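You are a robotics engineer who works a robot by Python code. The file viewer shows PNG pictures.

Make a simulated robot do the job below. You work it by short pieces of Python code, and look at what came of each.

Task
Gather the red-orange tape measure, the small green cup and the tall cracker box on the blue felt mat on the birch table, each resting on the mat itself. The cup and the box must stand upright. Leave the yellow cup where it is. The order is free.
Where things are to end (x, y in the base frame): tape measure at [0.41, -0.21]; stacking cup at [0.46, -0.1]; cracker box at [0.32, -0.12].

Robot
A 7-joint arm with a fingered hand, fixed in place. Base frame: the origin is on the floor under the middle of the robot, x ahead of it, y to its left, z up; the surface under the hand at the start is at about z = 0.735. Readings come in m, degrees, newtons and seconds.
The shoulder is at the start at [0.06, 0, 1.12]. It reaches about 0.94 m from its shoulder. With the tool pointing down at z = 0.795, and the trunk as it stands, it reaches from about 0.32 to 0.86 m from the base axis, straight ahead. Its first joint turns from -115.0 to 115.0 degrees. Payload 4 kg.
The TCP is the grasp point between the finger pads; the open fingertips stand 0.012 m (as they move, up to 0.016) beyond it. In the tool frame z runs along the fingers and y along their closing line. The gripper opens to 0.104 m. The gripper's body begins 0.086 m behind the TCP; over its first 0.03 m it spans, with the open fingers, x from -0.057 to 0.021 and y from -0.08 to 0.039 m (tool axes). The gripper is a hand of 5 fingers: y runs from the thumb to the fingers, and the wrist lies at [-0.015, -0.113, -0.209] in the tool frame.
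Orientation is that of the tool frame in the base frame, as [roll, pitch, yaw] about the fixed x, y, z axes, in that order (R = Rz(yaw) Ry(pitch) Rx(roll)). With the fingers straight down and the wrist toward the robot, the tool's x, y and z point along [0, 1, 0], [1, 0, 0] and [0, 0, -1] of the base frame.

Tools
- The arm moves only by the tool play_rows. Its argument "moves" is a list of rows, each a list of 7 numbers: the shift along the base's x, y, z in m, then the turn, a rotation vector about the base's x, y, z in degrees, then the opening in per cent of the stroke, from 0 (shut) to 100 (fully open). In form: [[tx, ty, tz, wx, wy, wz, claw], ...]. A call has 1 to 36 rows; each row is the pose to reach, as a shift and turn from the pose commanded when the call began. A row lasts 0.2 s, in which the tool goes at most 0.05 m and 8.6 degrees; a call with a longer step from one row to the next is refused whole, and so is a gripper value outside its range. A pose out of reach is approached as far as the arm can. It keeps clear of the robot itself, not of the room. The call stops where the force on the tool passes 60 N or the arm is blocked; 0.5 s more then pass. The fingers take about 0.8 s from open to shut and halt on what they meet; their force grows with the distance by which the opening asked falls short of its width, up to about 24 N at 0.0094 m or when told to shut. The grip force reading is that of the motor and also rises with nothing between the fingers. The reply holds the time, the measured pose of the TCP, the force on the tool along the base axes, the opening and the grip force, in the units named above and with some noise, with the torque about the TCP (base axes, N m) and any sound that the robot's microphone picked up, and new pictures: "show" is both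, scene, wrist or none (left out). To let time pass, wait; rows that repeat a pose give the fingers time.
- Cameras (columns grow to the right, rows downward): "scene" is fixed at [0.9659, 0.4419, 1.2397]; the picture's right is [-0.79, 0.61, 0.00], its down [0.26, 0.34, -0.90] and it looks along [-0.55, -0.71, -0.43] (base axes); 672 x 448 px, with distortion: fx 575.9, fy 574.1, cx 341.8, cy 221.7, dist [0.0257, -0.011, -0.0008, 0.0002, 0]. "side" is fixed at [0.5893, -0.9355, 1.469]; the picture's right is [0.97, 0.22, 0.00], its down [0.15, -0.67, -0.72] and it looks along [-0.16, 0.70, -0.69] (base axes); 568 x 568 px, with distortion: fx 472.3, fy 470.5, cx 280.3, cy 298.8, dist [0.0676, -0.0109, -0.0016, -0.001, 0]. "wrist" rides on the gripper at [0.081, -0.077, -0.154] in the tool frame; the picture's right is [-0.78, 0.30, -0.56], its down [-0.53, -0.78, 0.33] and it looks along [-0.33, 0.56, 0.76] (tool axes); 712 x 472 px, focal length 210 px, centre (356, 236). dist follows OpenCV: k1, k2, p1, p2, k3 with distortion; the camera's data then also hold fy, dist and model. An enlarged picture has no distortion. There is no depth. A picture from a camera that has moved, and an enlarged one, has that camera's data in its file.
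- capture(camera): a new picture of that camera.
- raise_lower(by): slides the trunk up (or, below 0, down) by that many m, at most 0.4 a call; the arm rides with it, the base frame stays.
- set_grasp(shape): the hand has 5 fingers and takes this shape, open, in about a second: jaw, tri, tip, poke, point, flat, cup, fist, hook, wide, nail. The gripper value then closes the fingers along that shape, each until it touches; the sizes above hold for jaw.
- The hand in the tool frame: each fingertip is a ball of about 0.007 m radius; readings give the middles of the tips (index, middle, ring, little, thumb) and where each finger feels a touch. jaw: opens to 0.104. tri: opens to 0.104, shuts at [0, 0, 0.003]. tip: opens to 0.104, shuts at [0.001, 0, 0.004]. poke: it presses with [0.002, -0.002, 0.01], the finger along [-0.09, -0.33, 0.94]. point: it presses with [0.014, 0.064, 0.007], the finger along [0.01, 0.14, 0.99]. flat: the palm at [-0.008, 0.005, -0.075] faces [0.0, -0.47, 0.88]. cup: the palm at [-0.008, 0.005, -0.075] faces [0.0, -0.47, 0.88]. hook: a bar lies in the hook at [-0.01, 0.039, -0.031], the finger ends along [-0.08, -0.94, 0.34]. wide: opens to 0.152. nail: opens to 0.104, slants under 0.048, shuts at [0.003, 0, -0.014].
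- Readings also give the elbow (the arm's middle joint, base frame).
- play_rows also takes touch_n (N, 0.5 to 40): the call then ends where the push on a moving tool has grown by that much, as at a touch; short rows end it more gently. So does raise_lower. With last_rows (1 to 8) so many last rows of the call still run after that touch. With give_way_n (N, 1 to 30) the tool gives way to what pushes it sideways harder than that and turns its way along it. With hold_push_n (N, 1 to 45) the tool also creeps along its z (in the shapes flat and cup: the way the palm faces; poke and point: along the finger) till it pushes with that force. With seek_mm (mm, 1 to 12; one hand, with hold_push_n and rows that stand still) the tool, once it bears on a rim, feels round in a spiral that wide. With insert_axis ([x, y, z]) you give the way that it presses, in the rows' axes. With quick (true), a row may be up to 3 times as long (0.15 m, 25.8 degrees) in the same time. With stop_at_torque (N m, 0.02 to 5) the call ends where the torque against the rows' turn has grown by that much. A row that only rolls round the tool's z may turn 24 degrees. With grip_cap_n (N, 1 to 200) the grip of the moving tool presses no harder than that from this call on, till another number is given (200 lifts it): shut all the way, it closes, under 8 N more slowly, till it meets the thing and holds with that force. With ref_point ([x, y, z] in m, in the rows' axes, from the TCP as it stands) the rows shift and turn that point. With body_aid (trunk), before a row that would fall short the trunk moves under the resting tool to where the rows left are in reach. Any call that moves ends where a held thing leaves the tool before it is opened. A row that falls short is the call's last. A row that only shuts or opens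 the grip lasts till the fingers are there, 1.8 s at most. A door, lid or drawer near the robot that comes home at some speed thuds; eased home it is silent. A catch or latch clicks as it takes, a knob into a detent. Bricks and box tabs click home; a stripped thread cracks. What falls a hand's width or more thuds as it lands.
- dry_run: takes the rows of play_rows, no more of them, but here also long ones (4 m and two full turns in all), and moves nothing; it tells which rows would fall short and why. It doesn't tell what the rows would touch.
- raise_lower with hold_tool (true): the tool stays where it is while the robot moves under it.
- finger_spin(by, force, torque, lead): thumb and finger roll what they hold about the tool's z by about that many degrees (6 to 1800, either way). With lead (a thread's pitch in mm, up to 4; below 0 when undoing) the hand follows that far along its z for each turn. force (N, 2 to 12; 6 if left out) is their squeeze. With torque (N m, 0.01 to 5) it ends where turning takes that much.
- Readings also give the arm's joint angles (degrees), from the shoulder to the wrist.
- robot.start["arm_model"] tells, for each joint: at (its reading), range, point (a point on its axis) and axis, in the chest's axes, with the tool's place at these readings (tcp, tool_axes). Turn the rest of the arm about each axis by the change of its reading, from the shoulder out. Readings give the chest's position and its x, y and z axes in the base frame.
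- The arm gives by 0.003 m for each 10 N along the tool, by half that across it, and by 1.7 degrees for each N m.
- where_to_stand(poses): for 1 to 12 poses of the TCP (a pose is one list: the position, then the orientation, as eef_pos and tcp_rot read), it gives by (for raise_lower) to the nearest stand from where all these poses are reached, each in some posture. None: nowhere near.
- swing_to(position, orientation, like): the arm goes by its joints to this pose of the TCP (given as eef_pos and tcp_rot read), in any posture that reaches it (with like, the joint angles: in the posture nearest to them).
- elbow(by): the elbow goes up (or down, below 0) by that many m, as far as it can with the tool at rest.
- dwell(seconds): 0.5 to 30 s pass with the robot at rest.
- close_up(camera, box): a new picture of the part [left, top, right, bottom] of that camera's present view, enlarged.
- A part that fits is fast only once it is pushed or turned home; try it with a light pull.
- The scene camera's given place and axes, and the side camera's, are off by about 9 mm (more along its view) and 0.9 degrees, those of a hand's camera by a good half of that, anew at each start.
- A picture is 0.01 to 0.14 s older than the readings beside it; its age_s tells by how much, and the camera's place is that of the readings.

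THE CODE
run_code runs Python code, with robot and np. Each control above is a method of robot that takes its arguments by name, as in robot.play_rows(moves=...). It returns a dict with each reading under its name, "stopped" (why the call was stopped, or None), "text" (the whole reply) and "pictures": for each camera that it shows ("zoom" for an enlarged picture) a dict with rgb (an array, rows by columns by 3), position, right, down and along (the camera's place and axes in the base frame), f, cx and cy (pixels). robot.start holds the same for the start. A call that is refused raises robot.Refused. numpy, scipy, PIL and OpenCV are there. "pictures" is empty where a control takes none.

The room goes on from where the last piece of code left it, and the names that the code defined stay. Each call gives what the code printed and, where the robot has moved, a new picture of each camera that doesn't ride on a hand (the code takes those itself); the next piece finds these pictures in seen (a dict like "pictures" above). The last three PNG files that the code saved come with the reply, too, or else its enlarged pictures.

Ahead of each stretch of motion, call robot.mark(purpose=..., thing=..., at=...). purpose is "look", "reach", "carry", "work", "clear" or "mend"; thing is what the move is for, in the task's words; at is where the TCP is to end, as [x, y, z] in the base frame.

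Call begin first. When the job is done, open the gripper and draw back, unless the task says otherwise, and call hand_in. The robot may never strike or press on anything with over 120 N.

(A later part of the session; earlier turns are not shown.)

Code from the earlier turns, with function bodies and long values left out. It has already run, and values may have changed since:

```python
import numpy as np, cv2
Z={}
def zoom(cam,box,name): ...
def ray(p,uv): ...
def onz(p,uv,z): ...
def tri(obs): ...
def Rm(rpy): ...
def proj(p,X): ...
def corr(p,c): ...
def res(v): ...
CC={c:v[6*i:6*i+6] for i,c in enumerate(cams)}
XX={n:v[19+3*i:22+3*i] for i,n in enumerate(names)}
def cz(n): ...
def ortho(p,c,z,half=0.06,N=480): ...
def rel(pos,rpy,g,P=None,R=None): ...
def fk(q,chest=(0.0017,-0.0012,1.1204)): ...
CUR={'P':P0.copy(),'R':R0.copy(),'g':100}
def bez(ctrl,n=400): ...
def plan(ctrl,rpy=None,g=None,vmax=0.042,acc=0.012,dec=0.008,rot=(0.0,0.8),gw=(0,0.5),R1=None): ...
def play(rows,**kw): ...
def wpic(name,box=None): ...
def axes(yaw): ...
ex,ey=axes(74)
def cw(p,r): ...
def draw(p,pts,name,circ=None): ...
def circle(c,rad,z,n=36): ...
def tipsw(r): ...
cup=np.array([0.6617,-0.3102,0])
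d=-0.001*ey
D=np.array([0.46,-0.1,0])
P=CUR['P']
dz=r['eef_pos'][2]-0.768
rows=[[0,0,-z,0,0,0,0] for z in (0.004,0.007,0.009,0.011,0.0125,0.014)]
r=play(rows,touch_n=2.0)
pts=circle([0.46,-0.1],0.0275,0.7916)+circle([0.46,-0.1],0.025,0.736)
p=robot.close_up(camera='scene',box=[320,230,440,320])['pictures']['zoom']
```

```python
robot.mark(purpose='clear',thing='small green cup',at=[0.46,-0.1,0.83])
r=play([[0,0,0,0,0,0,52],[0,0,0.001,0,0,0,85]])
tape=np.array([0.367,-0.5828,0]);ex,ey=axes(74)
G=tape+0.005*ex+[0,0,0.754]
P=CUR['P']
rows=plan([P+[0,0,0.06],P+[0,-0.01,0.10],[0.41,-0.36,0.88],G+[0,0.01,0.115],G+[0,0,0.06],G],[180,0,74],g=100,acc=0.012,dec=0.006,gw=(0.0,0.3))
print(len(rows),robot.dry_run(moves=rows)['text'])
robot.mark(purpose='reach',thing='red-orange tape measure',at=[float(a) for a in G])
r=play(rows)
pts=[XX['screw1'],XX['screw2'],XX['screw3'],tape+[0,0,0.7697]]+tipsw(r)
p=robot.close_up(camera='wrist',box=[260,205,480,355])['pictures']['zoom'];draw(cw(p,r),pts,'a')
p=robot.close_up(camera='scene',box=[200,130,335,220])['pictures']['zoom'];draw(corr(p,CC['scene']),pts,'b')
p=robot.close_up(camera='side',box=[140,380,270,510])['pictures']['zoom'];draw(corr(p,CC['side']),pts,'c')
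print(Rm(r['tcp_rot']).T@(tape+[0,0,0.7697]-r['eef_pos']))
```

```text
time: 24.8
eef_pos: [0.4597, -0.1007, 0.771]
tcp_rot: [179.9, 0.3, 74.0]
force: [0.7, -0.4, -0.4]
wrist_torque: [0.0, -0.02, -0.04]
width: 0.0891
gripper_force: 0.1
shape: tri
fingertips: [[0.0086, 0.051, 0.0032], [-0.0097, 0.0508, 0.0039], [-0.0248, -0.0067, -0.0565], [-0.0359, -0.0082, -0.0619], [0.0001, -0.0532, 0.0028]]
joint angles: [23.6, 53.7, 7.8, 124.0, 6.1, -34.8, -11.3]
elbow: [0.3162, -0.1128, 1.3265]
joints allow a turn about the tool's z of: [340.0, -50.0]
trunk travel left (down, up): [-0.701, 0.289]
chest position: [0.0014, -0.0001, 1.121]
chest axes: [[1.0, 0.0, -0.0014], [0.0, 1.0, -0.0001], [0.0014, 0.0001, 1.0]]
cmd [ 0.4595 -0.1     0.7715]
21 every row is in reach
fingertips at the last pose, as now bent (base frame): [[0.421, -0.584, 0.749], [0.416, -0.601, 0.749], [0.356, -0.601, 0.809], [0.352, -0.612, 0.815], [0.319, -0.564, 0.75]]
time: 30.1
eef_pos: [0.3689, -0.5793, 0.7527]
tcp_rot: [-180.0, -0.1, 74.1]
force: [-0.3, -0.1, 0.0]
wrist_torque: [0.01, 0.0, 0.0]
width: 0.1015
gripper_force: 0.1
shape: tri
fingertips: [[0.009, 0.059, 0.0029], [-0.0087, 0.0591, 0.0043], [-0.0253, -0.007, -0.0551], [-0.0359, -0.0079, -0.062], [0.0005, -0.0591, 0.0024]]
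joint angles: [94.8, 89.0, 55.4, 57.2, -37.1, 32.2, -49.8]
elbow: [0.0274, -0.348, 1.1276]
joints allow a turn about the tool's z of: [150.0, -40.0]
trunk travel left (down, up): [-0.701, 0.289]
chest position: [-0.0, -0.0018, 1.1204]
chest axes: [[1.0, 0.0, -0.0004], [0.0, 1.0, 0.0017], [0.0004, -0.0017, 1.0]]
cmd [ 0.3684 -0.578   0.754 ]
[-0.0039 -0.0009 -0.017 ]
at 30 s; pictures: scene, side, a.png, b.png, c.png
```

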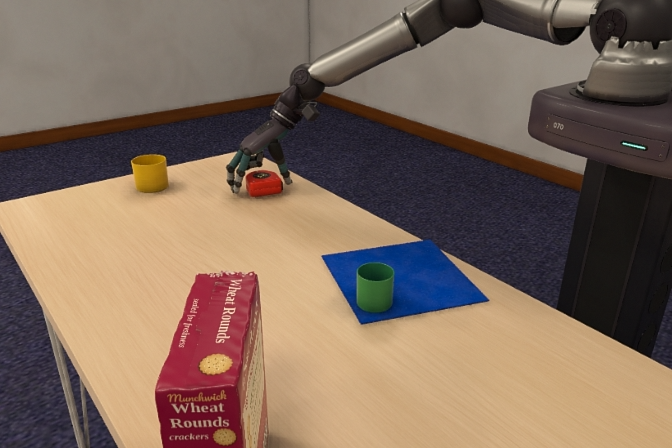

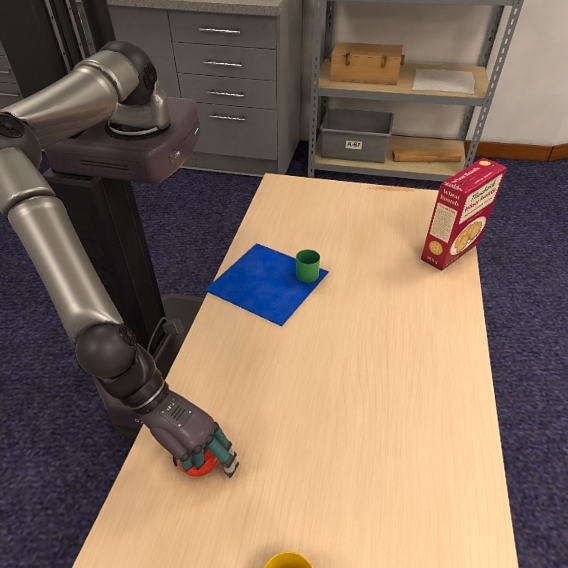

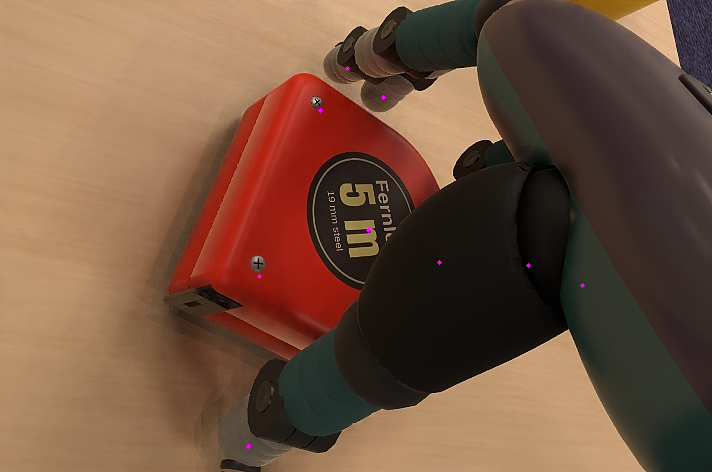

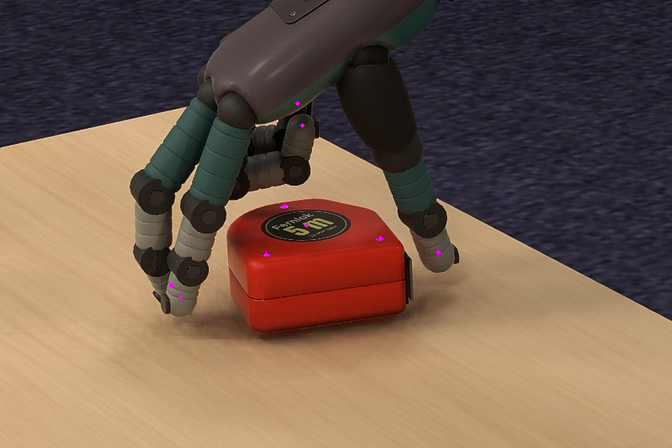

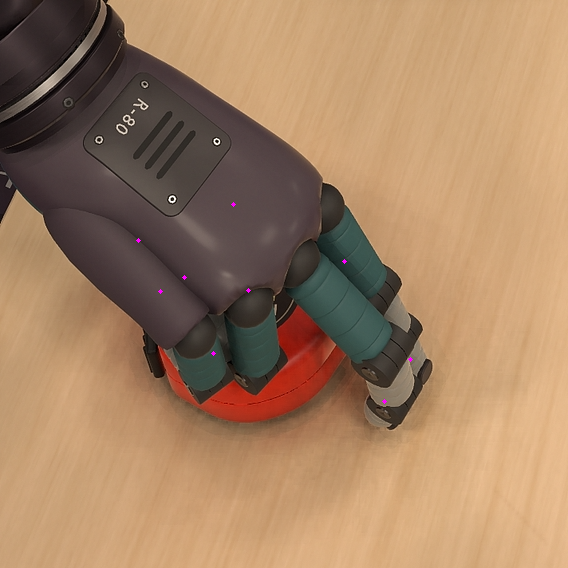

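```python
d=0.002*ey+0.002*ex
rows=[[d[0]*.7,d[1]*.7,0.001,0,0,0,84],[d[0],d[1],0.001,0,0,0,73],[d[0],d[1],0.001,0,0,0,0]]
r=play(rows,grip_cap_n=20)
pts=[XX['screw1'],XX['screw2'],XX['screw3'],tape+[0,0,0.7697]]+tipsw(r)
p=robot.close_up(camera='wrist',box=[260,205,480,355])['pictures']['zoom'];draw(cw(p,r),pts,'a')
p=robot.close_up(camera='scene',box=[200,130,335,220])['pictures']['zoom'];draw(corr(p,CC['scene']),pts,'b')
print(Rm(r['tcp_rot']).T@(tape+[0,0,0.7697]-r['eef_pos']))
rg=r
```

```text
time: 31.7
eef_pos: [0.3717, -0.5784, 0.7532]
tcp_rot: [-180.0, -0.1, 74.1]
force: [0.3, 0.3, -0.8]
wrist_torque: [0.01, 0.01, 0.03]
width: 0.0668
gripper_force: 20.2
shape: tri
fingertips: [[0.0092, 0.0426, 0.0037], [-0.0083, 0.0414, 0.0037], [-0.0248, -0.0063, -0.0641], [-0.036, -0.0063, -0.0701], [0.0003, -0.0375, 0.004]]
touch: [[0.0088, 0.0366, 0.0044], [-0.0085, 0.0372, 0.0048], -, -, [0.0003, -0.0317, 0.0036]]
joint angles: [94.6, 88.9, 55.1, 57.5, -37.1, 31.9, -49.5]
elbow: [0.0309, -0.3515, 1.1289]
joints allow a turn about the tool's z of: [150.0, -40.0]
trunk travel left (down, up): [-0.701, 0.289]
chest position: [0.0001, -0.0019, 1.1204]
chest axes: [[1.0, 0.0, -0.0005], [0.0, 1.0, 0.0018], [0.0005, -0.0018, 1.0]]
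cmd [ 0.3709 -0.5766  0.755 ]
[-0.0055 -0.0033 -0.0165]
at 32 s; pictures: scene, side, a.png, b.png
```

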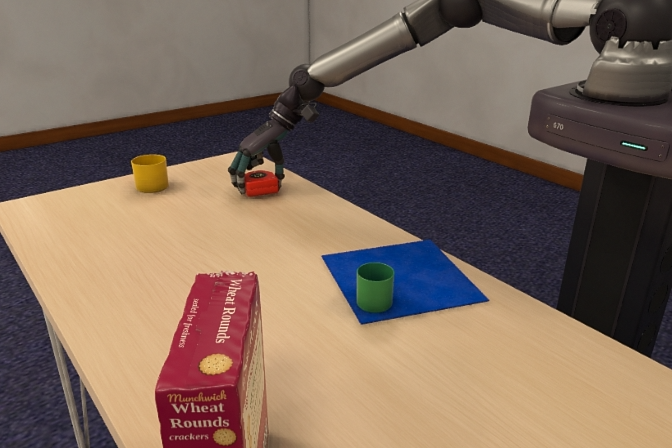

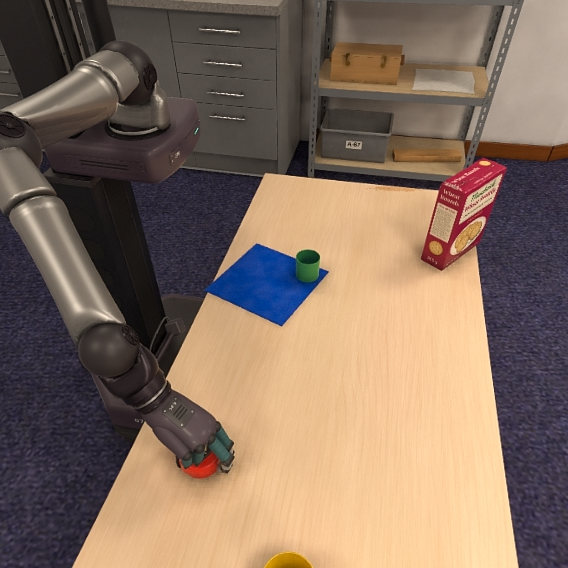

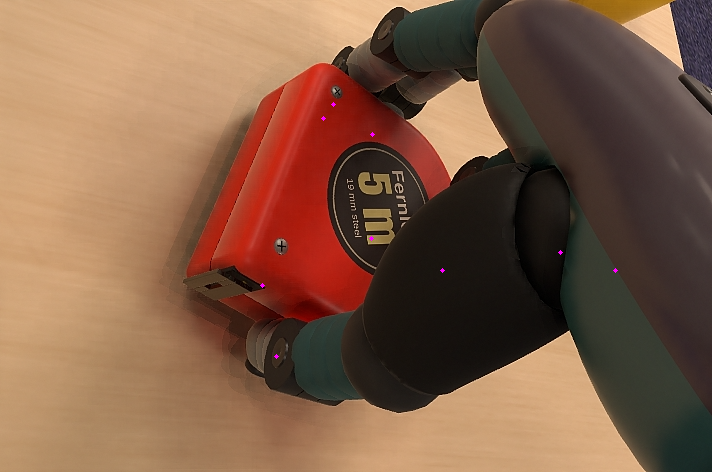

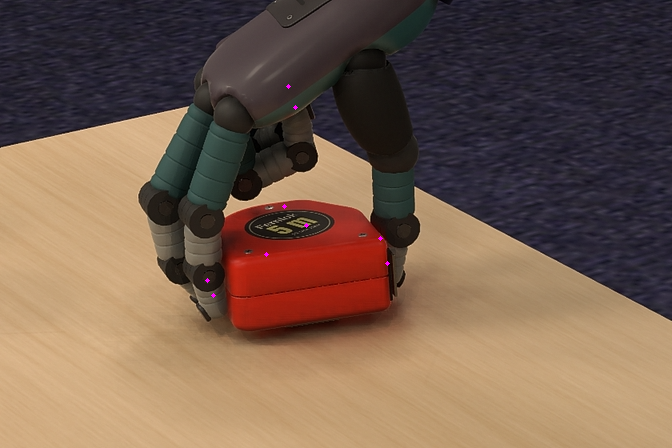

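```python
ex,ey=axes(70)
D=np.array([0.41,-0.21,0])+0.005*ex-0.003*ey
P=CUR['P']
rows=plan([P+[0,0,0.042],[0.378,-0.51,0.80],[0.402,-0.27,0.80],D+[0,0,0.80],D+[0,0,0.768]],[180,0,70],vmax=0.032,acc=0.005,dec=0.005,rot=(0.15,0.8))
print(len(rows),robot.dry_run(moves=rows)['text'])
robot.mark(purpose='carry',thing='red-orange tape measure',at=[float(D[0]),float(D[1]),0.756])
r=play(rows)
dz=r['eef_pos'][2]-0.7532
def rect(c,yaw,a,b,z,n=8):
    e1,e2=axes(yaw);c=np.array([c[0],c[1],z]);o=[]
    for t in np.linspace(-1,1,n):
        o+=[c+a*e1*t+b*e2,c+a*e1*t-b*e2,c+a*e1+b*e2*t,c-a*e1+b*e2*t]
    return o
pts=rect([0.41,-0.21],70,0.034,0.035,0.7697+dz)+[np.array([0.41,-0.21,0.7697+dz])]+[XX['mat'+k] for k in 'ABCD']
p=robot.close_up(camera='wrist',box=[200,165,500,365])['pictures']['zoom'];draw(cw(p,r),pts,'a')
p=robot.close_up(camera='scene',box=[290,190,500,330])['pictures']['zoom'];draw(corr(p,CC['scene']),pts,'b')
p=robot.close_up(camera='side',box=[200,195,360,355])['pictures']['zoom'];draw(corr(p,CC['side']),pts,'c')
```

```text
20 every row is in reach
fingertips at the last pose, as now bent (base frame): [[0.453, -0.211, 0.763], [0.447, -0.228, 0.763], [0.396, -0.226, 0.831], [0.392, -0.237, 0.837], [0.376, -0.192, 0.763]]
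time: 36.3
eef_pos: [0.4117, -0.2047, 0.767]
tcp_rot: [-179.9, -0.1, 70.3]
force: [-0.9, -0.2, -2.9]
wrist_torque: [0.02, -0.03, -0.01]
width: 0.0608
gripper_force: 20.1
shape: tri
fingertips: [[0.0093, 0.0413, 0.0042], [-0.0088, 0.041, 0.0042], [-0.025, -0.0048, -0.0648], [-0.0367, -0.0056, -0.0697], [0.0005, -0.0374, 0.0027]]
touch: [[0.0093, 0.0364, 0.0037], [-0.0084, 0.0365, 0.0036], -, -, [0.0002, -0.0319, 0.0025]]
joint angles: [50.8, 55.7, 13.8, 123.3, -8.4, -32.3, -18.2]
elbow: [0.2448, -0.2251, 1.3201]
joints allow a turn about the tool's z of: [350.0, -220.0]
trunk travel left (down, up): [-0.701, 0.289]
chest position: [0.0014, 0.0007, 1.1238]
chest axes: [[1.0, 0.0, -0.0012], [0.0, 1.0, 0.0005], [0.0012, -0.0005, 1.0]]
cmd [ 0.4089 -0.2043  0.768 ]
at 36 s; pictures: scene, side, a.png, b.png, c.png
```

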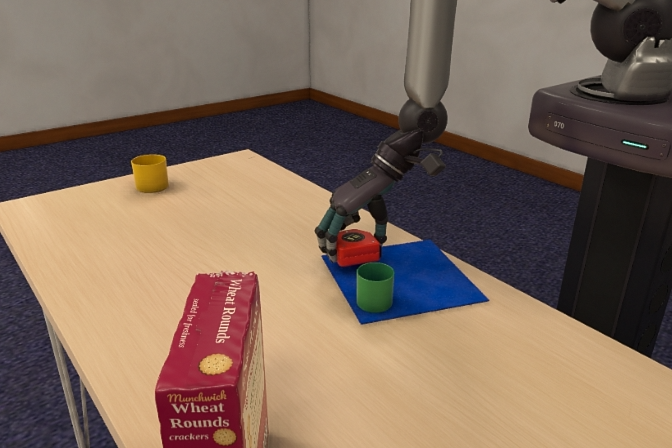

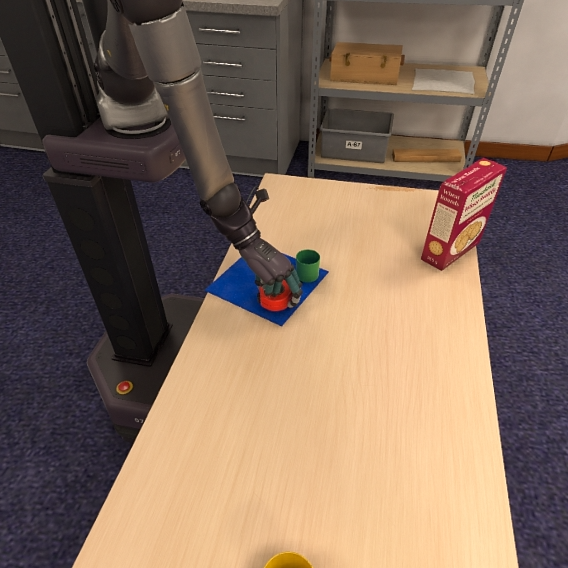

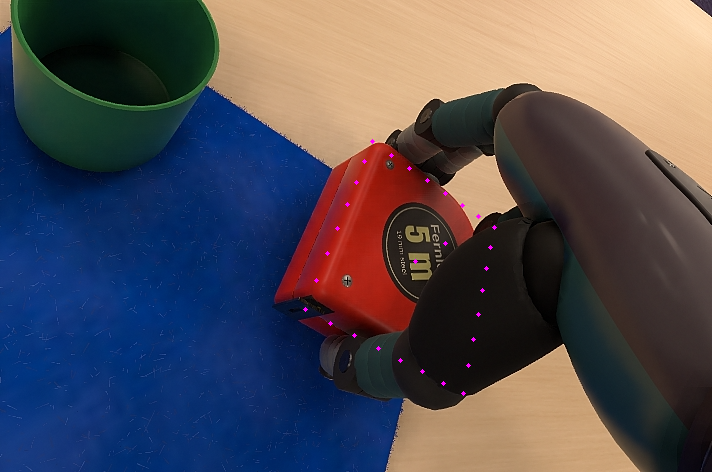

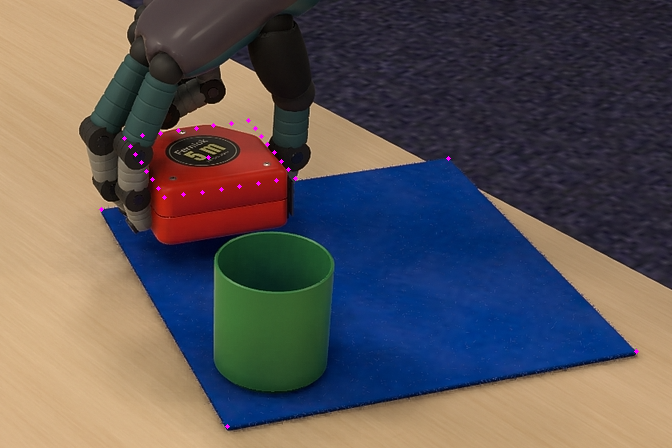

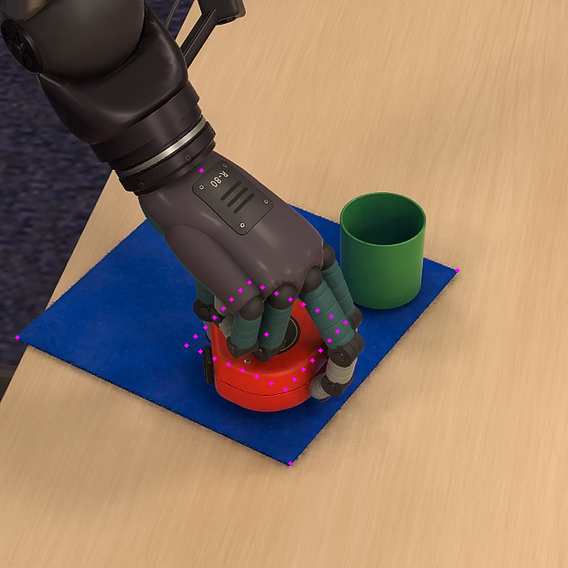

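```python
rows=[[-0.0015,0,-0.004,0,0,0,0]]+[[-0.0025,0,-z,0,0,0,0] for z in (0.007,0.0095,0.0115,0.013,0.0145,0.016)]
r=play(rows,touch_n=3.0)
pts=rect([0.41,-0.21],70,0.034,0.035,0.7727)+[np.array([0.41,-0.21,0.7727])]
p=robot.close_up(camera='scene',box=[300,205,420,295])['pictures']['zoom'];draw(corr(p,CC['scene']),pts,'b')
```

```text
time: 38.5
eef_pos: [0.4088, -0.2042, 0.7535]
tcp_rot: [-179.9, -0.1, 70.3]
force: [0.8, 0.2, -0.5]
wrist_torque: [-0.06, 0.0, 0.03]
width: 0.0608
gripper_force: 19.8
shape: tri
fingertips: [[0.0093, 0.0413, 0.0042], [-0.0085, 0.0405, 0.0024], [-0.025, -0.0048, -0.0648], [-0.0367, -0.0056, -0.0697], [0.0005, -0.0374, 0.0027]]
touch: [[0.009, 0.0373, 0.0048], [-0.0089, 0.036, 0.0033], -, -, [0.0, -0.0337, 0.0034]]
joint angles: [50.5, 58.4, 13.2, 122.5, -8.7, -34.1, -18.5]
elbow: [0.2474, -0.2318, 1.3056]
joints allow a turn about the tool's z of: [350.0, -40.0]
trunk travel left (down, up): [-0.703, 0.287]
chest position: [0.0014, 0.0007, 1.1238]
chest axes: [[1.0, 0.0, -0.0012], [0.0, 1.0, 0.0005], [0.0012, -0.0005, 1.0]]
stopped in row 7: the force on the tool changed by as much as was asked; the commanded pose now lies on the row's line, as far along as the tool got
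cmd [ 0.4088 -0.2042  0.7535]
at 38 s; pictures: scene, side, b.png
```

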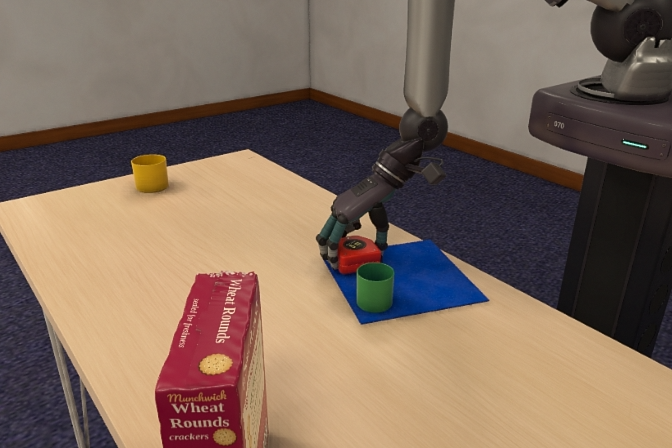

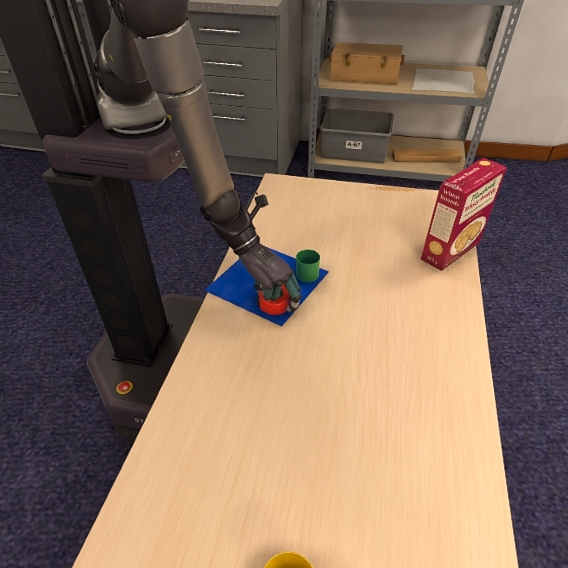

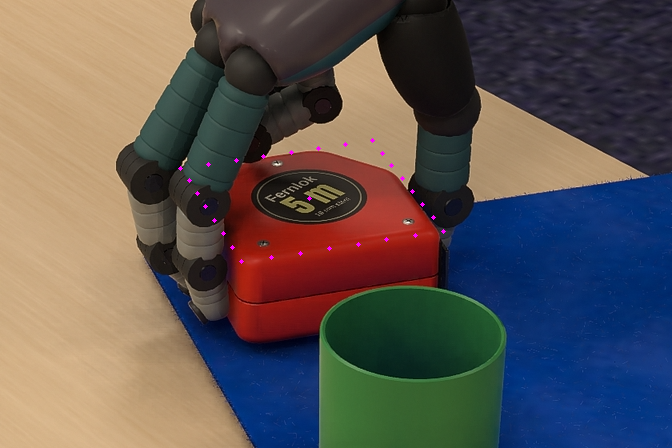

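```python
box=np.array([0.7900,0.0657,0])
W=[([0.409,-0.204,0.84],70),([0.6,-0.07,0.98],60),([0.79,0.066,1.0],54),([0.79,0.066,0.921],54),([0.79,0.066,0.956],54),([0.6,0.07,0.956],62),([0.45,0.055,0.956],70),([0.40,0.02,0.956],70),([0.36,-0.05,0.956],70),([0.32,-0.12,0.956],70),([0.32,-0.12,0.922],70),([0.32,-0.12,1.0],70)]
for n in (11,12):
    print(robot.dry_run(moves=[rel(p,[180,0,y],100,CUR['P'],CUR['R']) for p,y in W[:n]])['text'])
for dx in (0.315,0.31,0.30):
    W2=W[:9]+[([dx,-0.12,0.956],70),([dx,-0.12,0.922],70)]
    print(dx,robot.dry_run(moves=[rel(p,[180,0,y],100,CUR['P'],CUR['R']) for p,y in W2])['text'])
```

```text
every row is in reach
fingertips at the last pose, as now bent (base frame): [[0.361, -0.126, 0.918], [0.353, -0.143, 0.919], [0.306, -0.142, 0.987], [0.3, -0.153, 0.992], [0.284, -0.108, 0.919]]
every row is in reach
fingertips at the last pose, as now bent (base frame): [[0.361, -0.126, 0.996], [0.353, -0.143, 0.997], [0.306, -0.142, 1.065], [0.3, -0.153, 1.07], [0.284, -0.108, 0.997]]
0.315 every row is in reach
fingertips at the last pose, as now bent (base frame): [[0.356, -0.126, 0.918], [0.348, -0.143, 0.919], [0.301, -0.142, 0.987], [0.295, -0.153, 0.992], [0.279, -0.108, 0.919]]
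0.31 every row is in reach
fingertips at the last pose, as now bent (base frame): [[0.351, -0.126, 0.918], [0.343, -0.143, 0.919], [0.296, -0.142, 0.987], [0.29, -0.153, 0.992], [0.274, -0.108, 0.919]]
0.3 would fall short: row 11 (row 11: joint 4 at its end (1 is at the shoulder); short by 0.035 m and 0.0 degrees; the last pose is in reach with the trunk moved by -0.05 m; with body_aid the robot looks for a place from which the rows are in reach)
fingertips at the last pose, as now bent (base frame): [[0.341, -0.126, 0.918], [0.333, -0.143, 0.919], [0.286, -0.142, 0.987], [0.28, -0.153, 0.992], [0.264, -0.108, 0.919]]
at 38 s; pictures: scene, side
```

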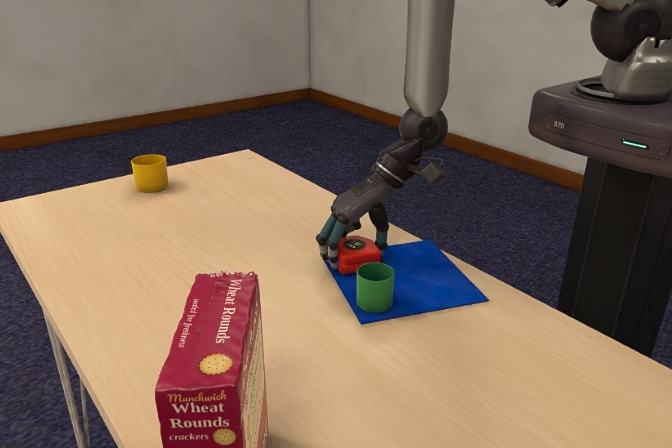

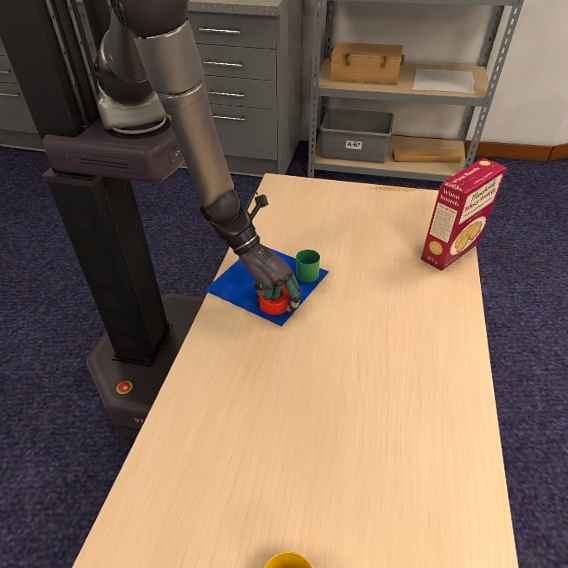

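```python
robot.mark(purpose='clear',thing='red-orange tape measure',at=[0.409,-0.204,0.83])
r=play([[0,0,0,0,0,0,68],[0,0,0.001,0,0,0,96]])
G=box+[0,0,0.925]
P=CUR['P']
rows=plan([P+[0,0,0.06],P+[0.005,0.0,0.13],[0.55,-0.11,0.985],G+[-0.03,-0.02,0.10],G+[0,0,0.06],G],[180,0,54.2],g=96,acc=0.012,dec=0.006,rot=(0.15,0.7))
for row in rows: print((CUR['P']+row[:3]).round(3),round(row[5],1))
print(len(rows),robot.dry_run(moves=rows)['text'])
robot.mark(purpose='reach',thing='tall cracker box',at=[float(a) for a in G])
r=play(rows)
pts=rect(box,54.2,0.078,0.029,0.942)+rect(box,54.2,0.078,0.029,0.733,2)+tipsw(r)
p=robot.close_up(camera='wrist',box=[170,120,530,420])['pictures']['zoom'];draw(cw(p,r),pts,'a')
p=robot.close_up(camera='scene',box=[80,210,350,400])['pictures']['zoom'];draw(corr(p,CC['scene']),pts,'b')
p=robot.close_up(camera='side',box=[390,115,550,275])['pictures']['zoom'];draw(corr(p,CC['side']),pts,'c')
print(Rm(r['tcp_rot']).T@(box+[0,0,0.942]-r['eef_pos']))
```

```text
time: 39.7
eef_pos: [0.4078, -0.205, 0.7552]
tcp_rot: [-179.9, -0.2, 70.3]
force: [0.3, 0.2, 0.6]
wrist_torque: [0.01, -0.01, 0.02]
width: 0.0952
gripper_force: 0.0
shape: tri
fingertips: [[0.0089, 0.0567, 0.003], [-0.009, 0.0571, 0.0045], [-0.0256, -0.0068, -0.0563], [-0.037, -0.0075, -0.0644], [0.0001, -0.0577, 0.0015]]
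joint angles: [50.6, 58.2, 13.2, 122.6, -8.9, -33.9, -18.4]
elbow: [0.2471, -0.232, 1.3105]
joints allow a turn about the tool's z of: [350.0, -40.0]
trunk travel left (down, up): [-0.703, 0.287]
chest position: [0.0013, 0.0008, 1.1238]
chest axes: [[1.0, 0.0, -0.0011], [0.0, 1.0, 0.0005], [0.0011, -0.0005, 1.0]]
cmd [ 0.4088 -0.2042  0.7545]
[ 0.409 -0.204  0.761] -0.0
[ 0.409 -0.204  0.78 ] -0.0
[ 0.411 -0.204  0.81 ] -0.0
[ 0.418 -0.199  0.849] -0.0
[ 0.436 -0.188  0.884] -0.5
[ 0.461 -0.171  0.913] -2.0
[ 0.489 -0.152  0.935] -4.2
[ 0.519 -0.131  0.954] -6.8
[ 0.55  -0.108  0.97 ] -9.5
[ 0.582 -0.085  0.982] -12.1
[ 0.615 -0.062  0.993] -14.3
[ 0.647 -0.038  1.001] -15.7
[ 0.681 -0.013  1.006] -16.1
[0.714 0.011 1.009] -16.1
[0.745 0.034 1.007] -16.1
[0.77  0.052 0.996] -16.1
[0.784 0.061 0.975] -16.1
[0.788 0.065 0.954] -16.1
[0.79  0.066 0.939] -16.1
[0.79  0.066 0.929] -16.1
[0.79  0.066 0.925] -16.1
21 every row is in reach
fingertips at the last pose, as now bent (base frame): [[0.84, 0.039, 0.922], [0.83, 0.024, 0.921], [0.769, 0.049, 0.982], [0.761, 0.04, 0.989], [0.742, 0.099, 0.923]]
time: 45.3
eef_pos: [0.7882, 0.0653, 0.9245]
tcp_rot: [179.6, 0.1, 54.0]
force: [0.0, -0.2, -0.2]
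wrist_torque: [0.02, -0.01, 0.0]
width: 0.0952
gripper_force: 0.0
shape: tri
fingertips: [[0.0089, 0.0567, 0.003], [-0.009, 0.0571, 0.0045], [-0.0245, -0.0072, -0.0546], [-0.0369, -0.008, -0.0627], [0.0001, -0.0577, 0.0015]]
joint angles: [-30.0, 72.7, -51.6, 49.4, 26.3, 43.7, 41.0]
elbow: [0.3507, 0.1667, 1.2233]
joints allow a turn about the tool's z of: [30.0, -100.0]
trunk travel left (down, up): [-0.703, 0.287]
chest position: [0.0021, 0.0018, 1.1199]
chest axes: [[1.0, 0.0, -0.0023], [0.0, 1.0, -0.0013], [0.0023, 0.0013, 1.0]]
cmd [0.79   0.0657 0.925 ]
[ 0.0014  0.0013 -0.0175]
at 45 s; pictures: scene, side, a.png, b.png, c.png
```

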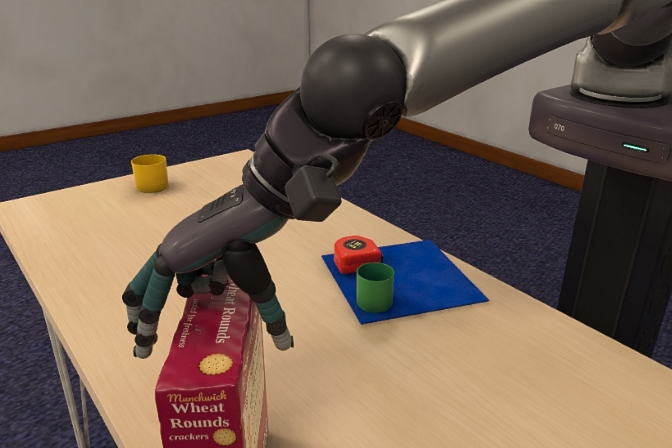

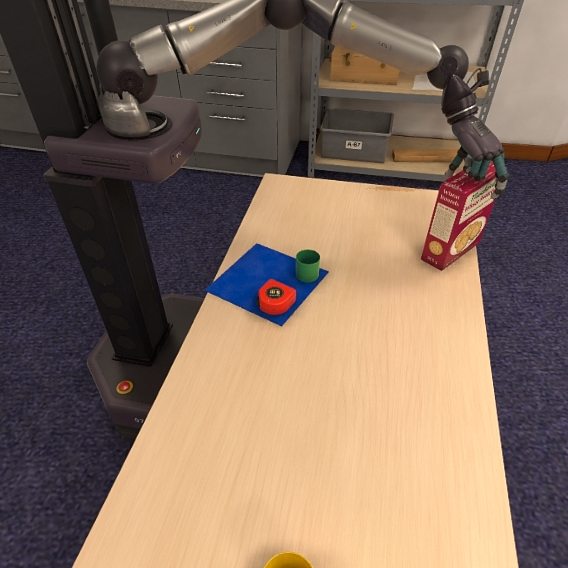

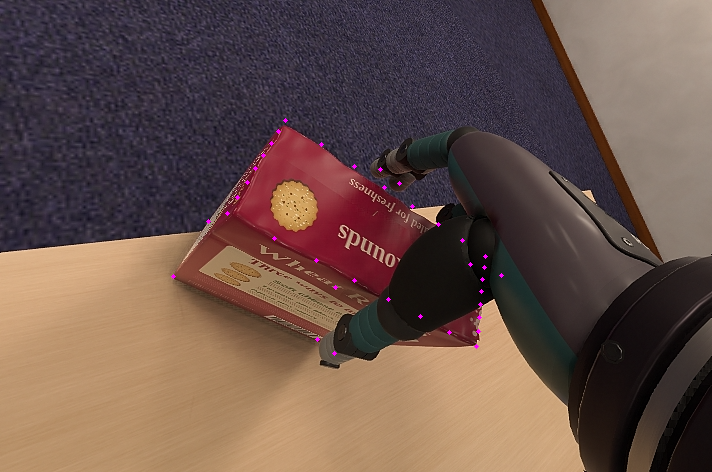

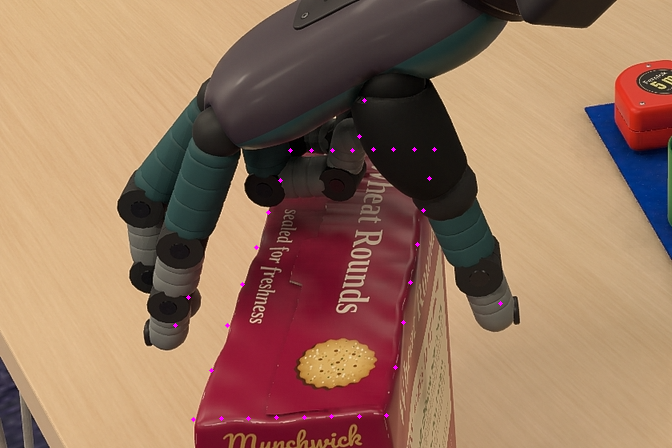

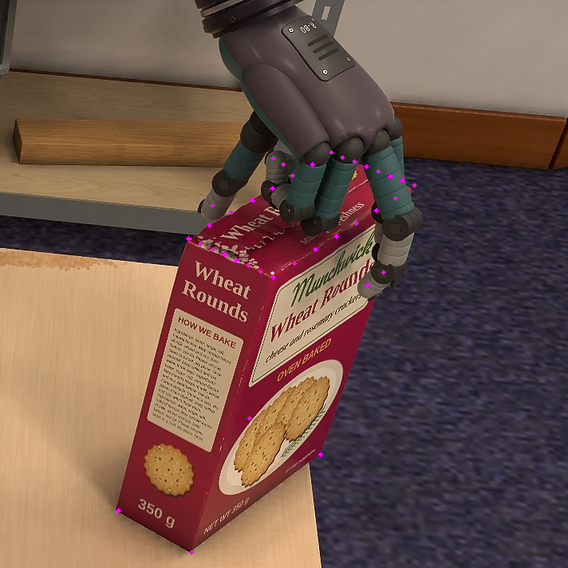

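```python
ex,ey=axes(54.2)
d=0.001*ex-0.0003*ey
rows=[[d[0],d[1],-0.002,0,0,0,78],[d[0],d[1],-0.004,0,0,0,64],[d[0],d[1],-0.004,0,0,0,0]]
r=play(rows,grip_cap_n=20)
pts=rect(box,54.2,0.078,0.029,0.942)+rect(box,54.2,0.078,0.029,0.733,2)+tipsw(r)
p=robot.close_up(camera='wrist',box=[170,120,530,420])['pictures']['zoom'];draw(cw(p,r),pts,'a')
p=robot.close_up(camera='scene',box=[80,210,350,400])['pictures']['zoom'];draw(corr(p,CC['scene']),pts,'b')
p=robot.close_up(camera='side',box=[390,115,550,275])['pictures']['zoom'];draw(corr(p,CC['side']),pts,'c')
print(Rm(r['tcp_rot']).T@(box+[0,0,0.942]-r['eef_pos']))
rg=r
```

```text
time: 47.3
eef_pos: [0.7886, 0.0667, 0.9205]
tcp_rot: [179.6, 0.1, 54.0]
force: [1.2, 0.7, 0.6]
wrist_torque: [0.0, 0.0, 0.06]
width: 0.053
gripper_force: 19.9
shape: tri
fingertips: [[0.0085, 0.0315, 0.0045], [-0.0084, 0.0329, 0.0036], [-0.0246, -0.0072, -0.0589], [-0.0364, -0.0076, -0.0652], [-0.0002, -0.0366, 0.0031]]
touch: [[0.0086, 0.0282, 0.0033], [-0.009, 0.0273, 0.0045], -, -, [0.0001, -0.0324, 0.003]]
joint angles: [-30.0, 73.0, -51.5, 49.3, 26.3, 43.6, 41.3]
elbow: [0.3479, 0.1672, 1.2229]
joints allow a turn about the tool's z of: [30.0, -100.0]
trunk travel left (down, up): [-0.703, 0.287]
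chest position: [0.0023, 0.0019, 1.1199]
chest axes: [[1.0, 0.0, -0.0024], [0.0, 1.0, -0.0013], [0.0024, 0.0013, 1.0]]
cmd [0.7903 0.0667 0.921 ]
[-0.      0.0019 -0.0215]
at 47 s; pictures: scene, side, a.png, b.png, c.png
```

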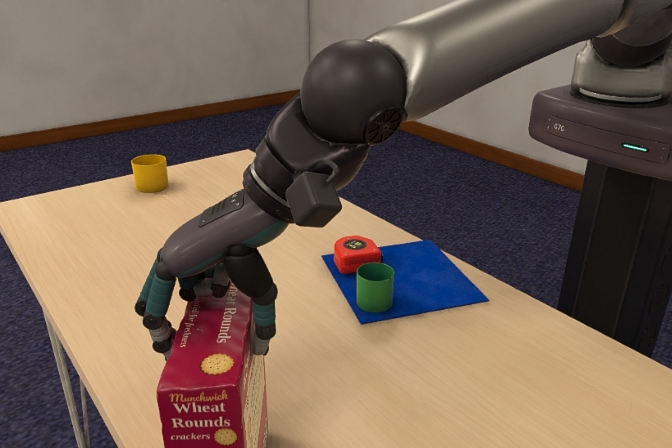

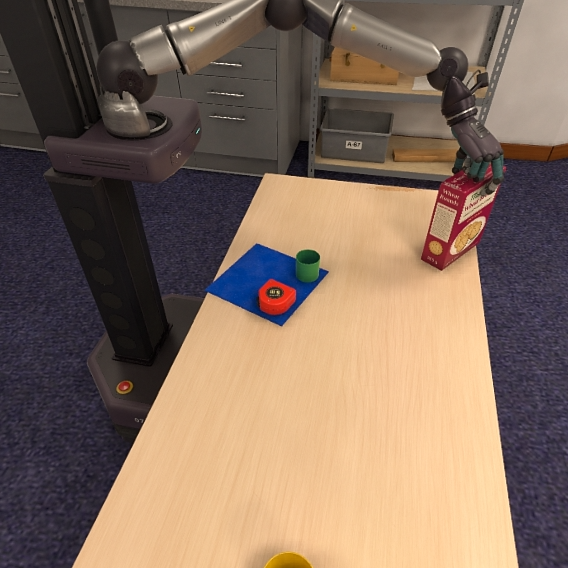

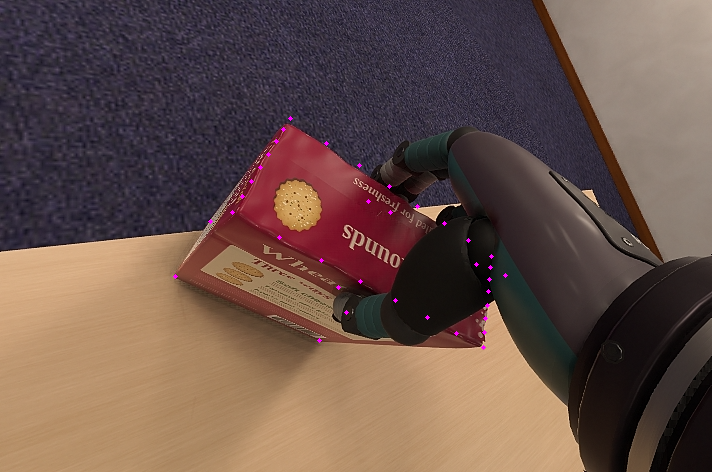

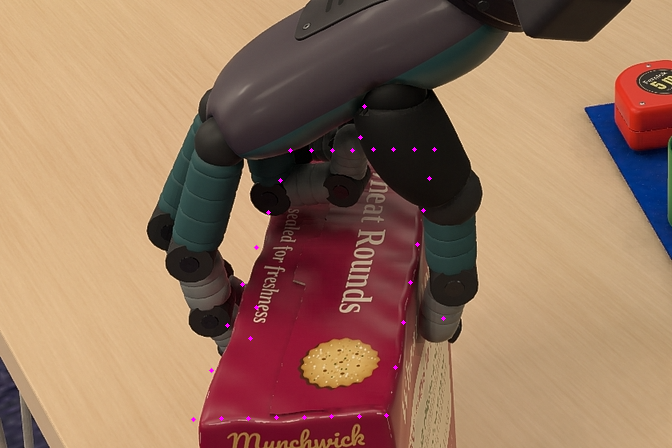

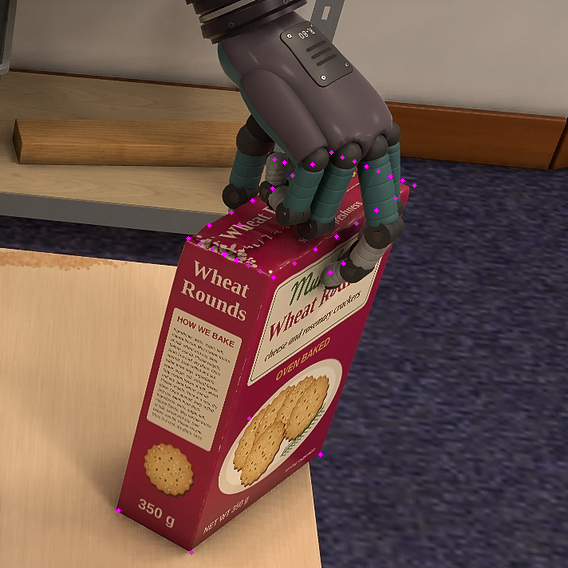

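```python
P=CUR['P'];ex,ey=axes(71)
D=np.array([0.32,-0.12,0])+0.001*ey
rows=plan([P+[0,0,0.038],[0.74,0.072,0.961],[0.56,0.085,0.961],[0.41,0.065,0.961],[0.355,-0.04,0.961],D+[0.002,0.006,0.958],D+[0,0,0.940]],[180,0,71],vmax=0.03,acc=0.004,dec=0.004,rot=(0.08,0.6))
def clear(c,yaw,q,rad):
    e1,e2=axes(yaw);dv=np.r_[np.array(q)-c[:2],0]
    return np.hypot(max(abs(dv@e1)-0.08,0),max(abs(dv@e2)-0.031,0))-rad
for row in rows:
    c=P+row[:3];yaw=54.2+row[5];Rr=Rm([180,0,yaw]);wr=c+Rr@[-0.015,-0.113,-0.209]
    print(c.round(3),round(yaw,1),'cup',round(clear(c,yaw,(0.46,-0.1),0.028),3),'tape',round(clear(c,yaw,(0.41,-0.21),0.045),3),'wrist',round(np.linalg.norm(wr-[0.06,0,1.12]),3))
print(len(rows),robot.dry_run(moves=rows)['text'])
```

```text
[0.79  0.067 0.924] 54.2 cup 0.257 tape 0.34 wrist 0.641
[0.79  0.067 0.93 ] 54.2 cup 0.256 tape 0.339 wrist 0.641
[0.787 0.067 0.94 ] 54.2 cup 0.254 tape 0.337 wrist 0.639
[0.779 0.068 0.951] 54.2 cup 0.247 tape 0.331 wrist 0.631
[0.762 0.069 0.958] 54.2 cup 0.233 tape 0.319 wrist 0.616
[0.741 0.071 0.96 ] 54.5 cup 0.215 tape 0.304 wrist 0.595
[0.716 0.073 0.961] 55.4 cup 0.195 tape 0.287 wrist 0.57
[0.687 0.076 0.961] 56.9 cup 0.173 tape 0.269 wrist 0.541
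[0.658 0.077 0.961] 58.8 cup 0.153 tape 0.251 wrist 0.511
[0.629 0.079 0.961] 61.0 cup 0.133 tape 0.235 wrist 0.481
[0.6   0.08  0.961] 63.3 cup 0.116 tape 0.219 wrist 0.451
[0.571 0.08  0.961] 65.6 cup 0.101 tape 0.205 wrist 0.42
[0.542 0.079 0.961] 67.7 cup 0.088 tape 0.192 wrist 0.39
[0.513 0.076 0.961] 69.4 cup 0.076 tape 0.179 wrist 0.36
[0.484 0.072 0.961] 70.5 cup 0.062 tape 0.166 wrist 0.331
[0.456 0.065 0.961] 71.0 cup 0.051 tape 0.15 wrist 0.302
[0.43  0.053 0.961] 71.0 cup 0.045 tape 0.134 wrist 0.274
[0.406 0.036 0.961] 71.0 cup 0.043 tape 0.115 wrist 0.247
[0.387 0.014 0.961] 71.0 cup 0.047 tape 0.095 wrist 0.224
[ 0.372 -0.01   0.961] 71.0 cup 0.054 tape 0.074 wrist 0.206
[ 0.359 -0.036  0.96 ] 71.0 cup 0.058 tape 0.056 wrist 0.194
[ 0.348 -0.059  0.96 ] 71.0 cup 0.06 tape 0.043 wrist 0.186
[ 0.339 -0.078  0.958] 71.0 cup 0.063 tape 0.037 wrist 0.183
[ 0.332 -0.094  0.956] 71.0 cup 0.064 tape 0.036 wrist 0.181
[ 0.326 -0.107  0.952] 71.0 cup 0.065 tape 0.037 wrist 0.181
[ 0.323 -0.115  0.947] 71.0 cup 0.066 tape 0.037 wrist 0.181
[ 0.321 -0.119  0.943] 71.0 cup 0.066 tape 0.037 wrist 0.181
[ 0.321 -0.12   0.94 ] 71.0 cup 0.066 tape 0.037 wrist 0.181
28 every row is in reach
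fingertips at the last pose, as now bent (base frame): [[0.353, -0.123, 0.936], [0.348, -0.14, 0.936], [0.305, -0.142, 0.998], [0.3, -0.152, 1.005], [0.286, -0.109, 0.937]]
at 47 s; pictures: scene, side
```

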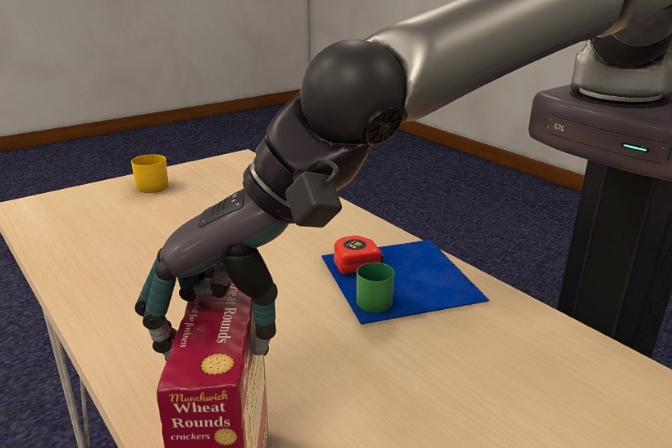

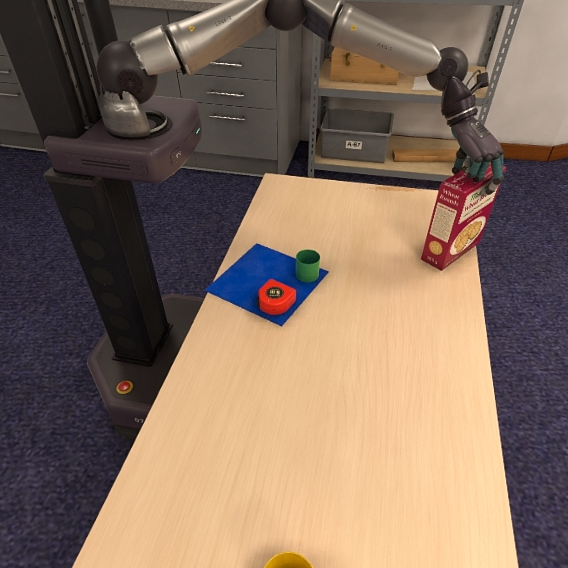

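```python
robot.mark(purpose='carry',thing='tall cracker box',at=[float(D[0]),float(D[1]),0.923])
r=play(rows)
dz=r['eef_pos'][2]-0.9205
def showbox(r,dz,yaw=71):
    pts=rect([0.32,-0.12],yaw,0.078,0.029,0.942+dz,4)+rect([0.32,-0.12],yaw,0.078,0.029,0.733+dz,4)+[XX['mat'+k] for k in 'ABCD']
    p=robot.close_up(camera='wrist',box=[150,100,540,420])['pictures']['zoom'];draw(cw(p,r),pts,'a')
    p=robot.close_up(camera='scene',box=[290,100,560,340])['pictures']['zoom'];Z['scene_b2']=p;draw(corr(p,CC['scene']),pts,'b')
    p=robot.close_up(camera='side',box=[160,150,350,340])['pictures']['zoom'];Z['side_b2']=p;draw(corr(p,CC['side']),pts,'c')
showbox(r,dz)
```

```text
time: 54.2
eef_pos: [0.3188, -0.1203, 0.9384]
tcp_rot: [180.0, 0.0, 70.7]
force: [-0.6, -1.3, -4.1]
wrist_torque: [-0.02, 0.0, 0.0]
width: 0.0496
gripper_force: 20.0
shape: tri
fingertips: [[0.0085, 0.0315, 0.0045], [-0.0089, 0.0324, 0.0046], [-0.0252, -0.0039, -0.0651], [-0.0373, -0.0045, -0.0709], [-0.0001, -0.0363, 0.0038]]
touch: [[0.0082, 0.0286, 0.003], [-0.0093, 0.0278, 0.0048], -, -, [0.0002, -0.032, 0.0026]]
joint angles: [-23.8, 12.5, -59.6, 150.5, -52.4, -23.1, 43.9]
elbow: [0.13, 0.0323, 1.465]
joints allow a turn about the tool's z of: [250.0, -330.0]
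trunk travel left (down, up): [-0.703, 0.287]
chest position: [0.0022, -0.0001, 1.1237]
chest axes: [[1.0, 0.0, -0.0007], [0.0, 1.0, -0.0004], [0.0007, 0.0004, 1.0]]
cmd [ 0.3209 -0.1203  0.94  ]
at 54 s; pictures: scene, side, a.png, b.png, c.png
```

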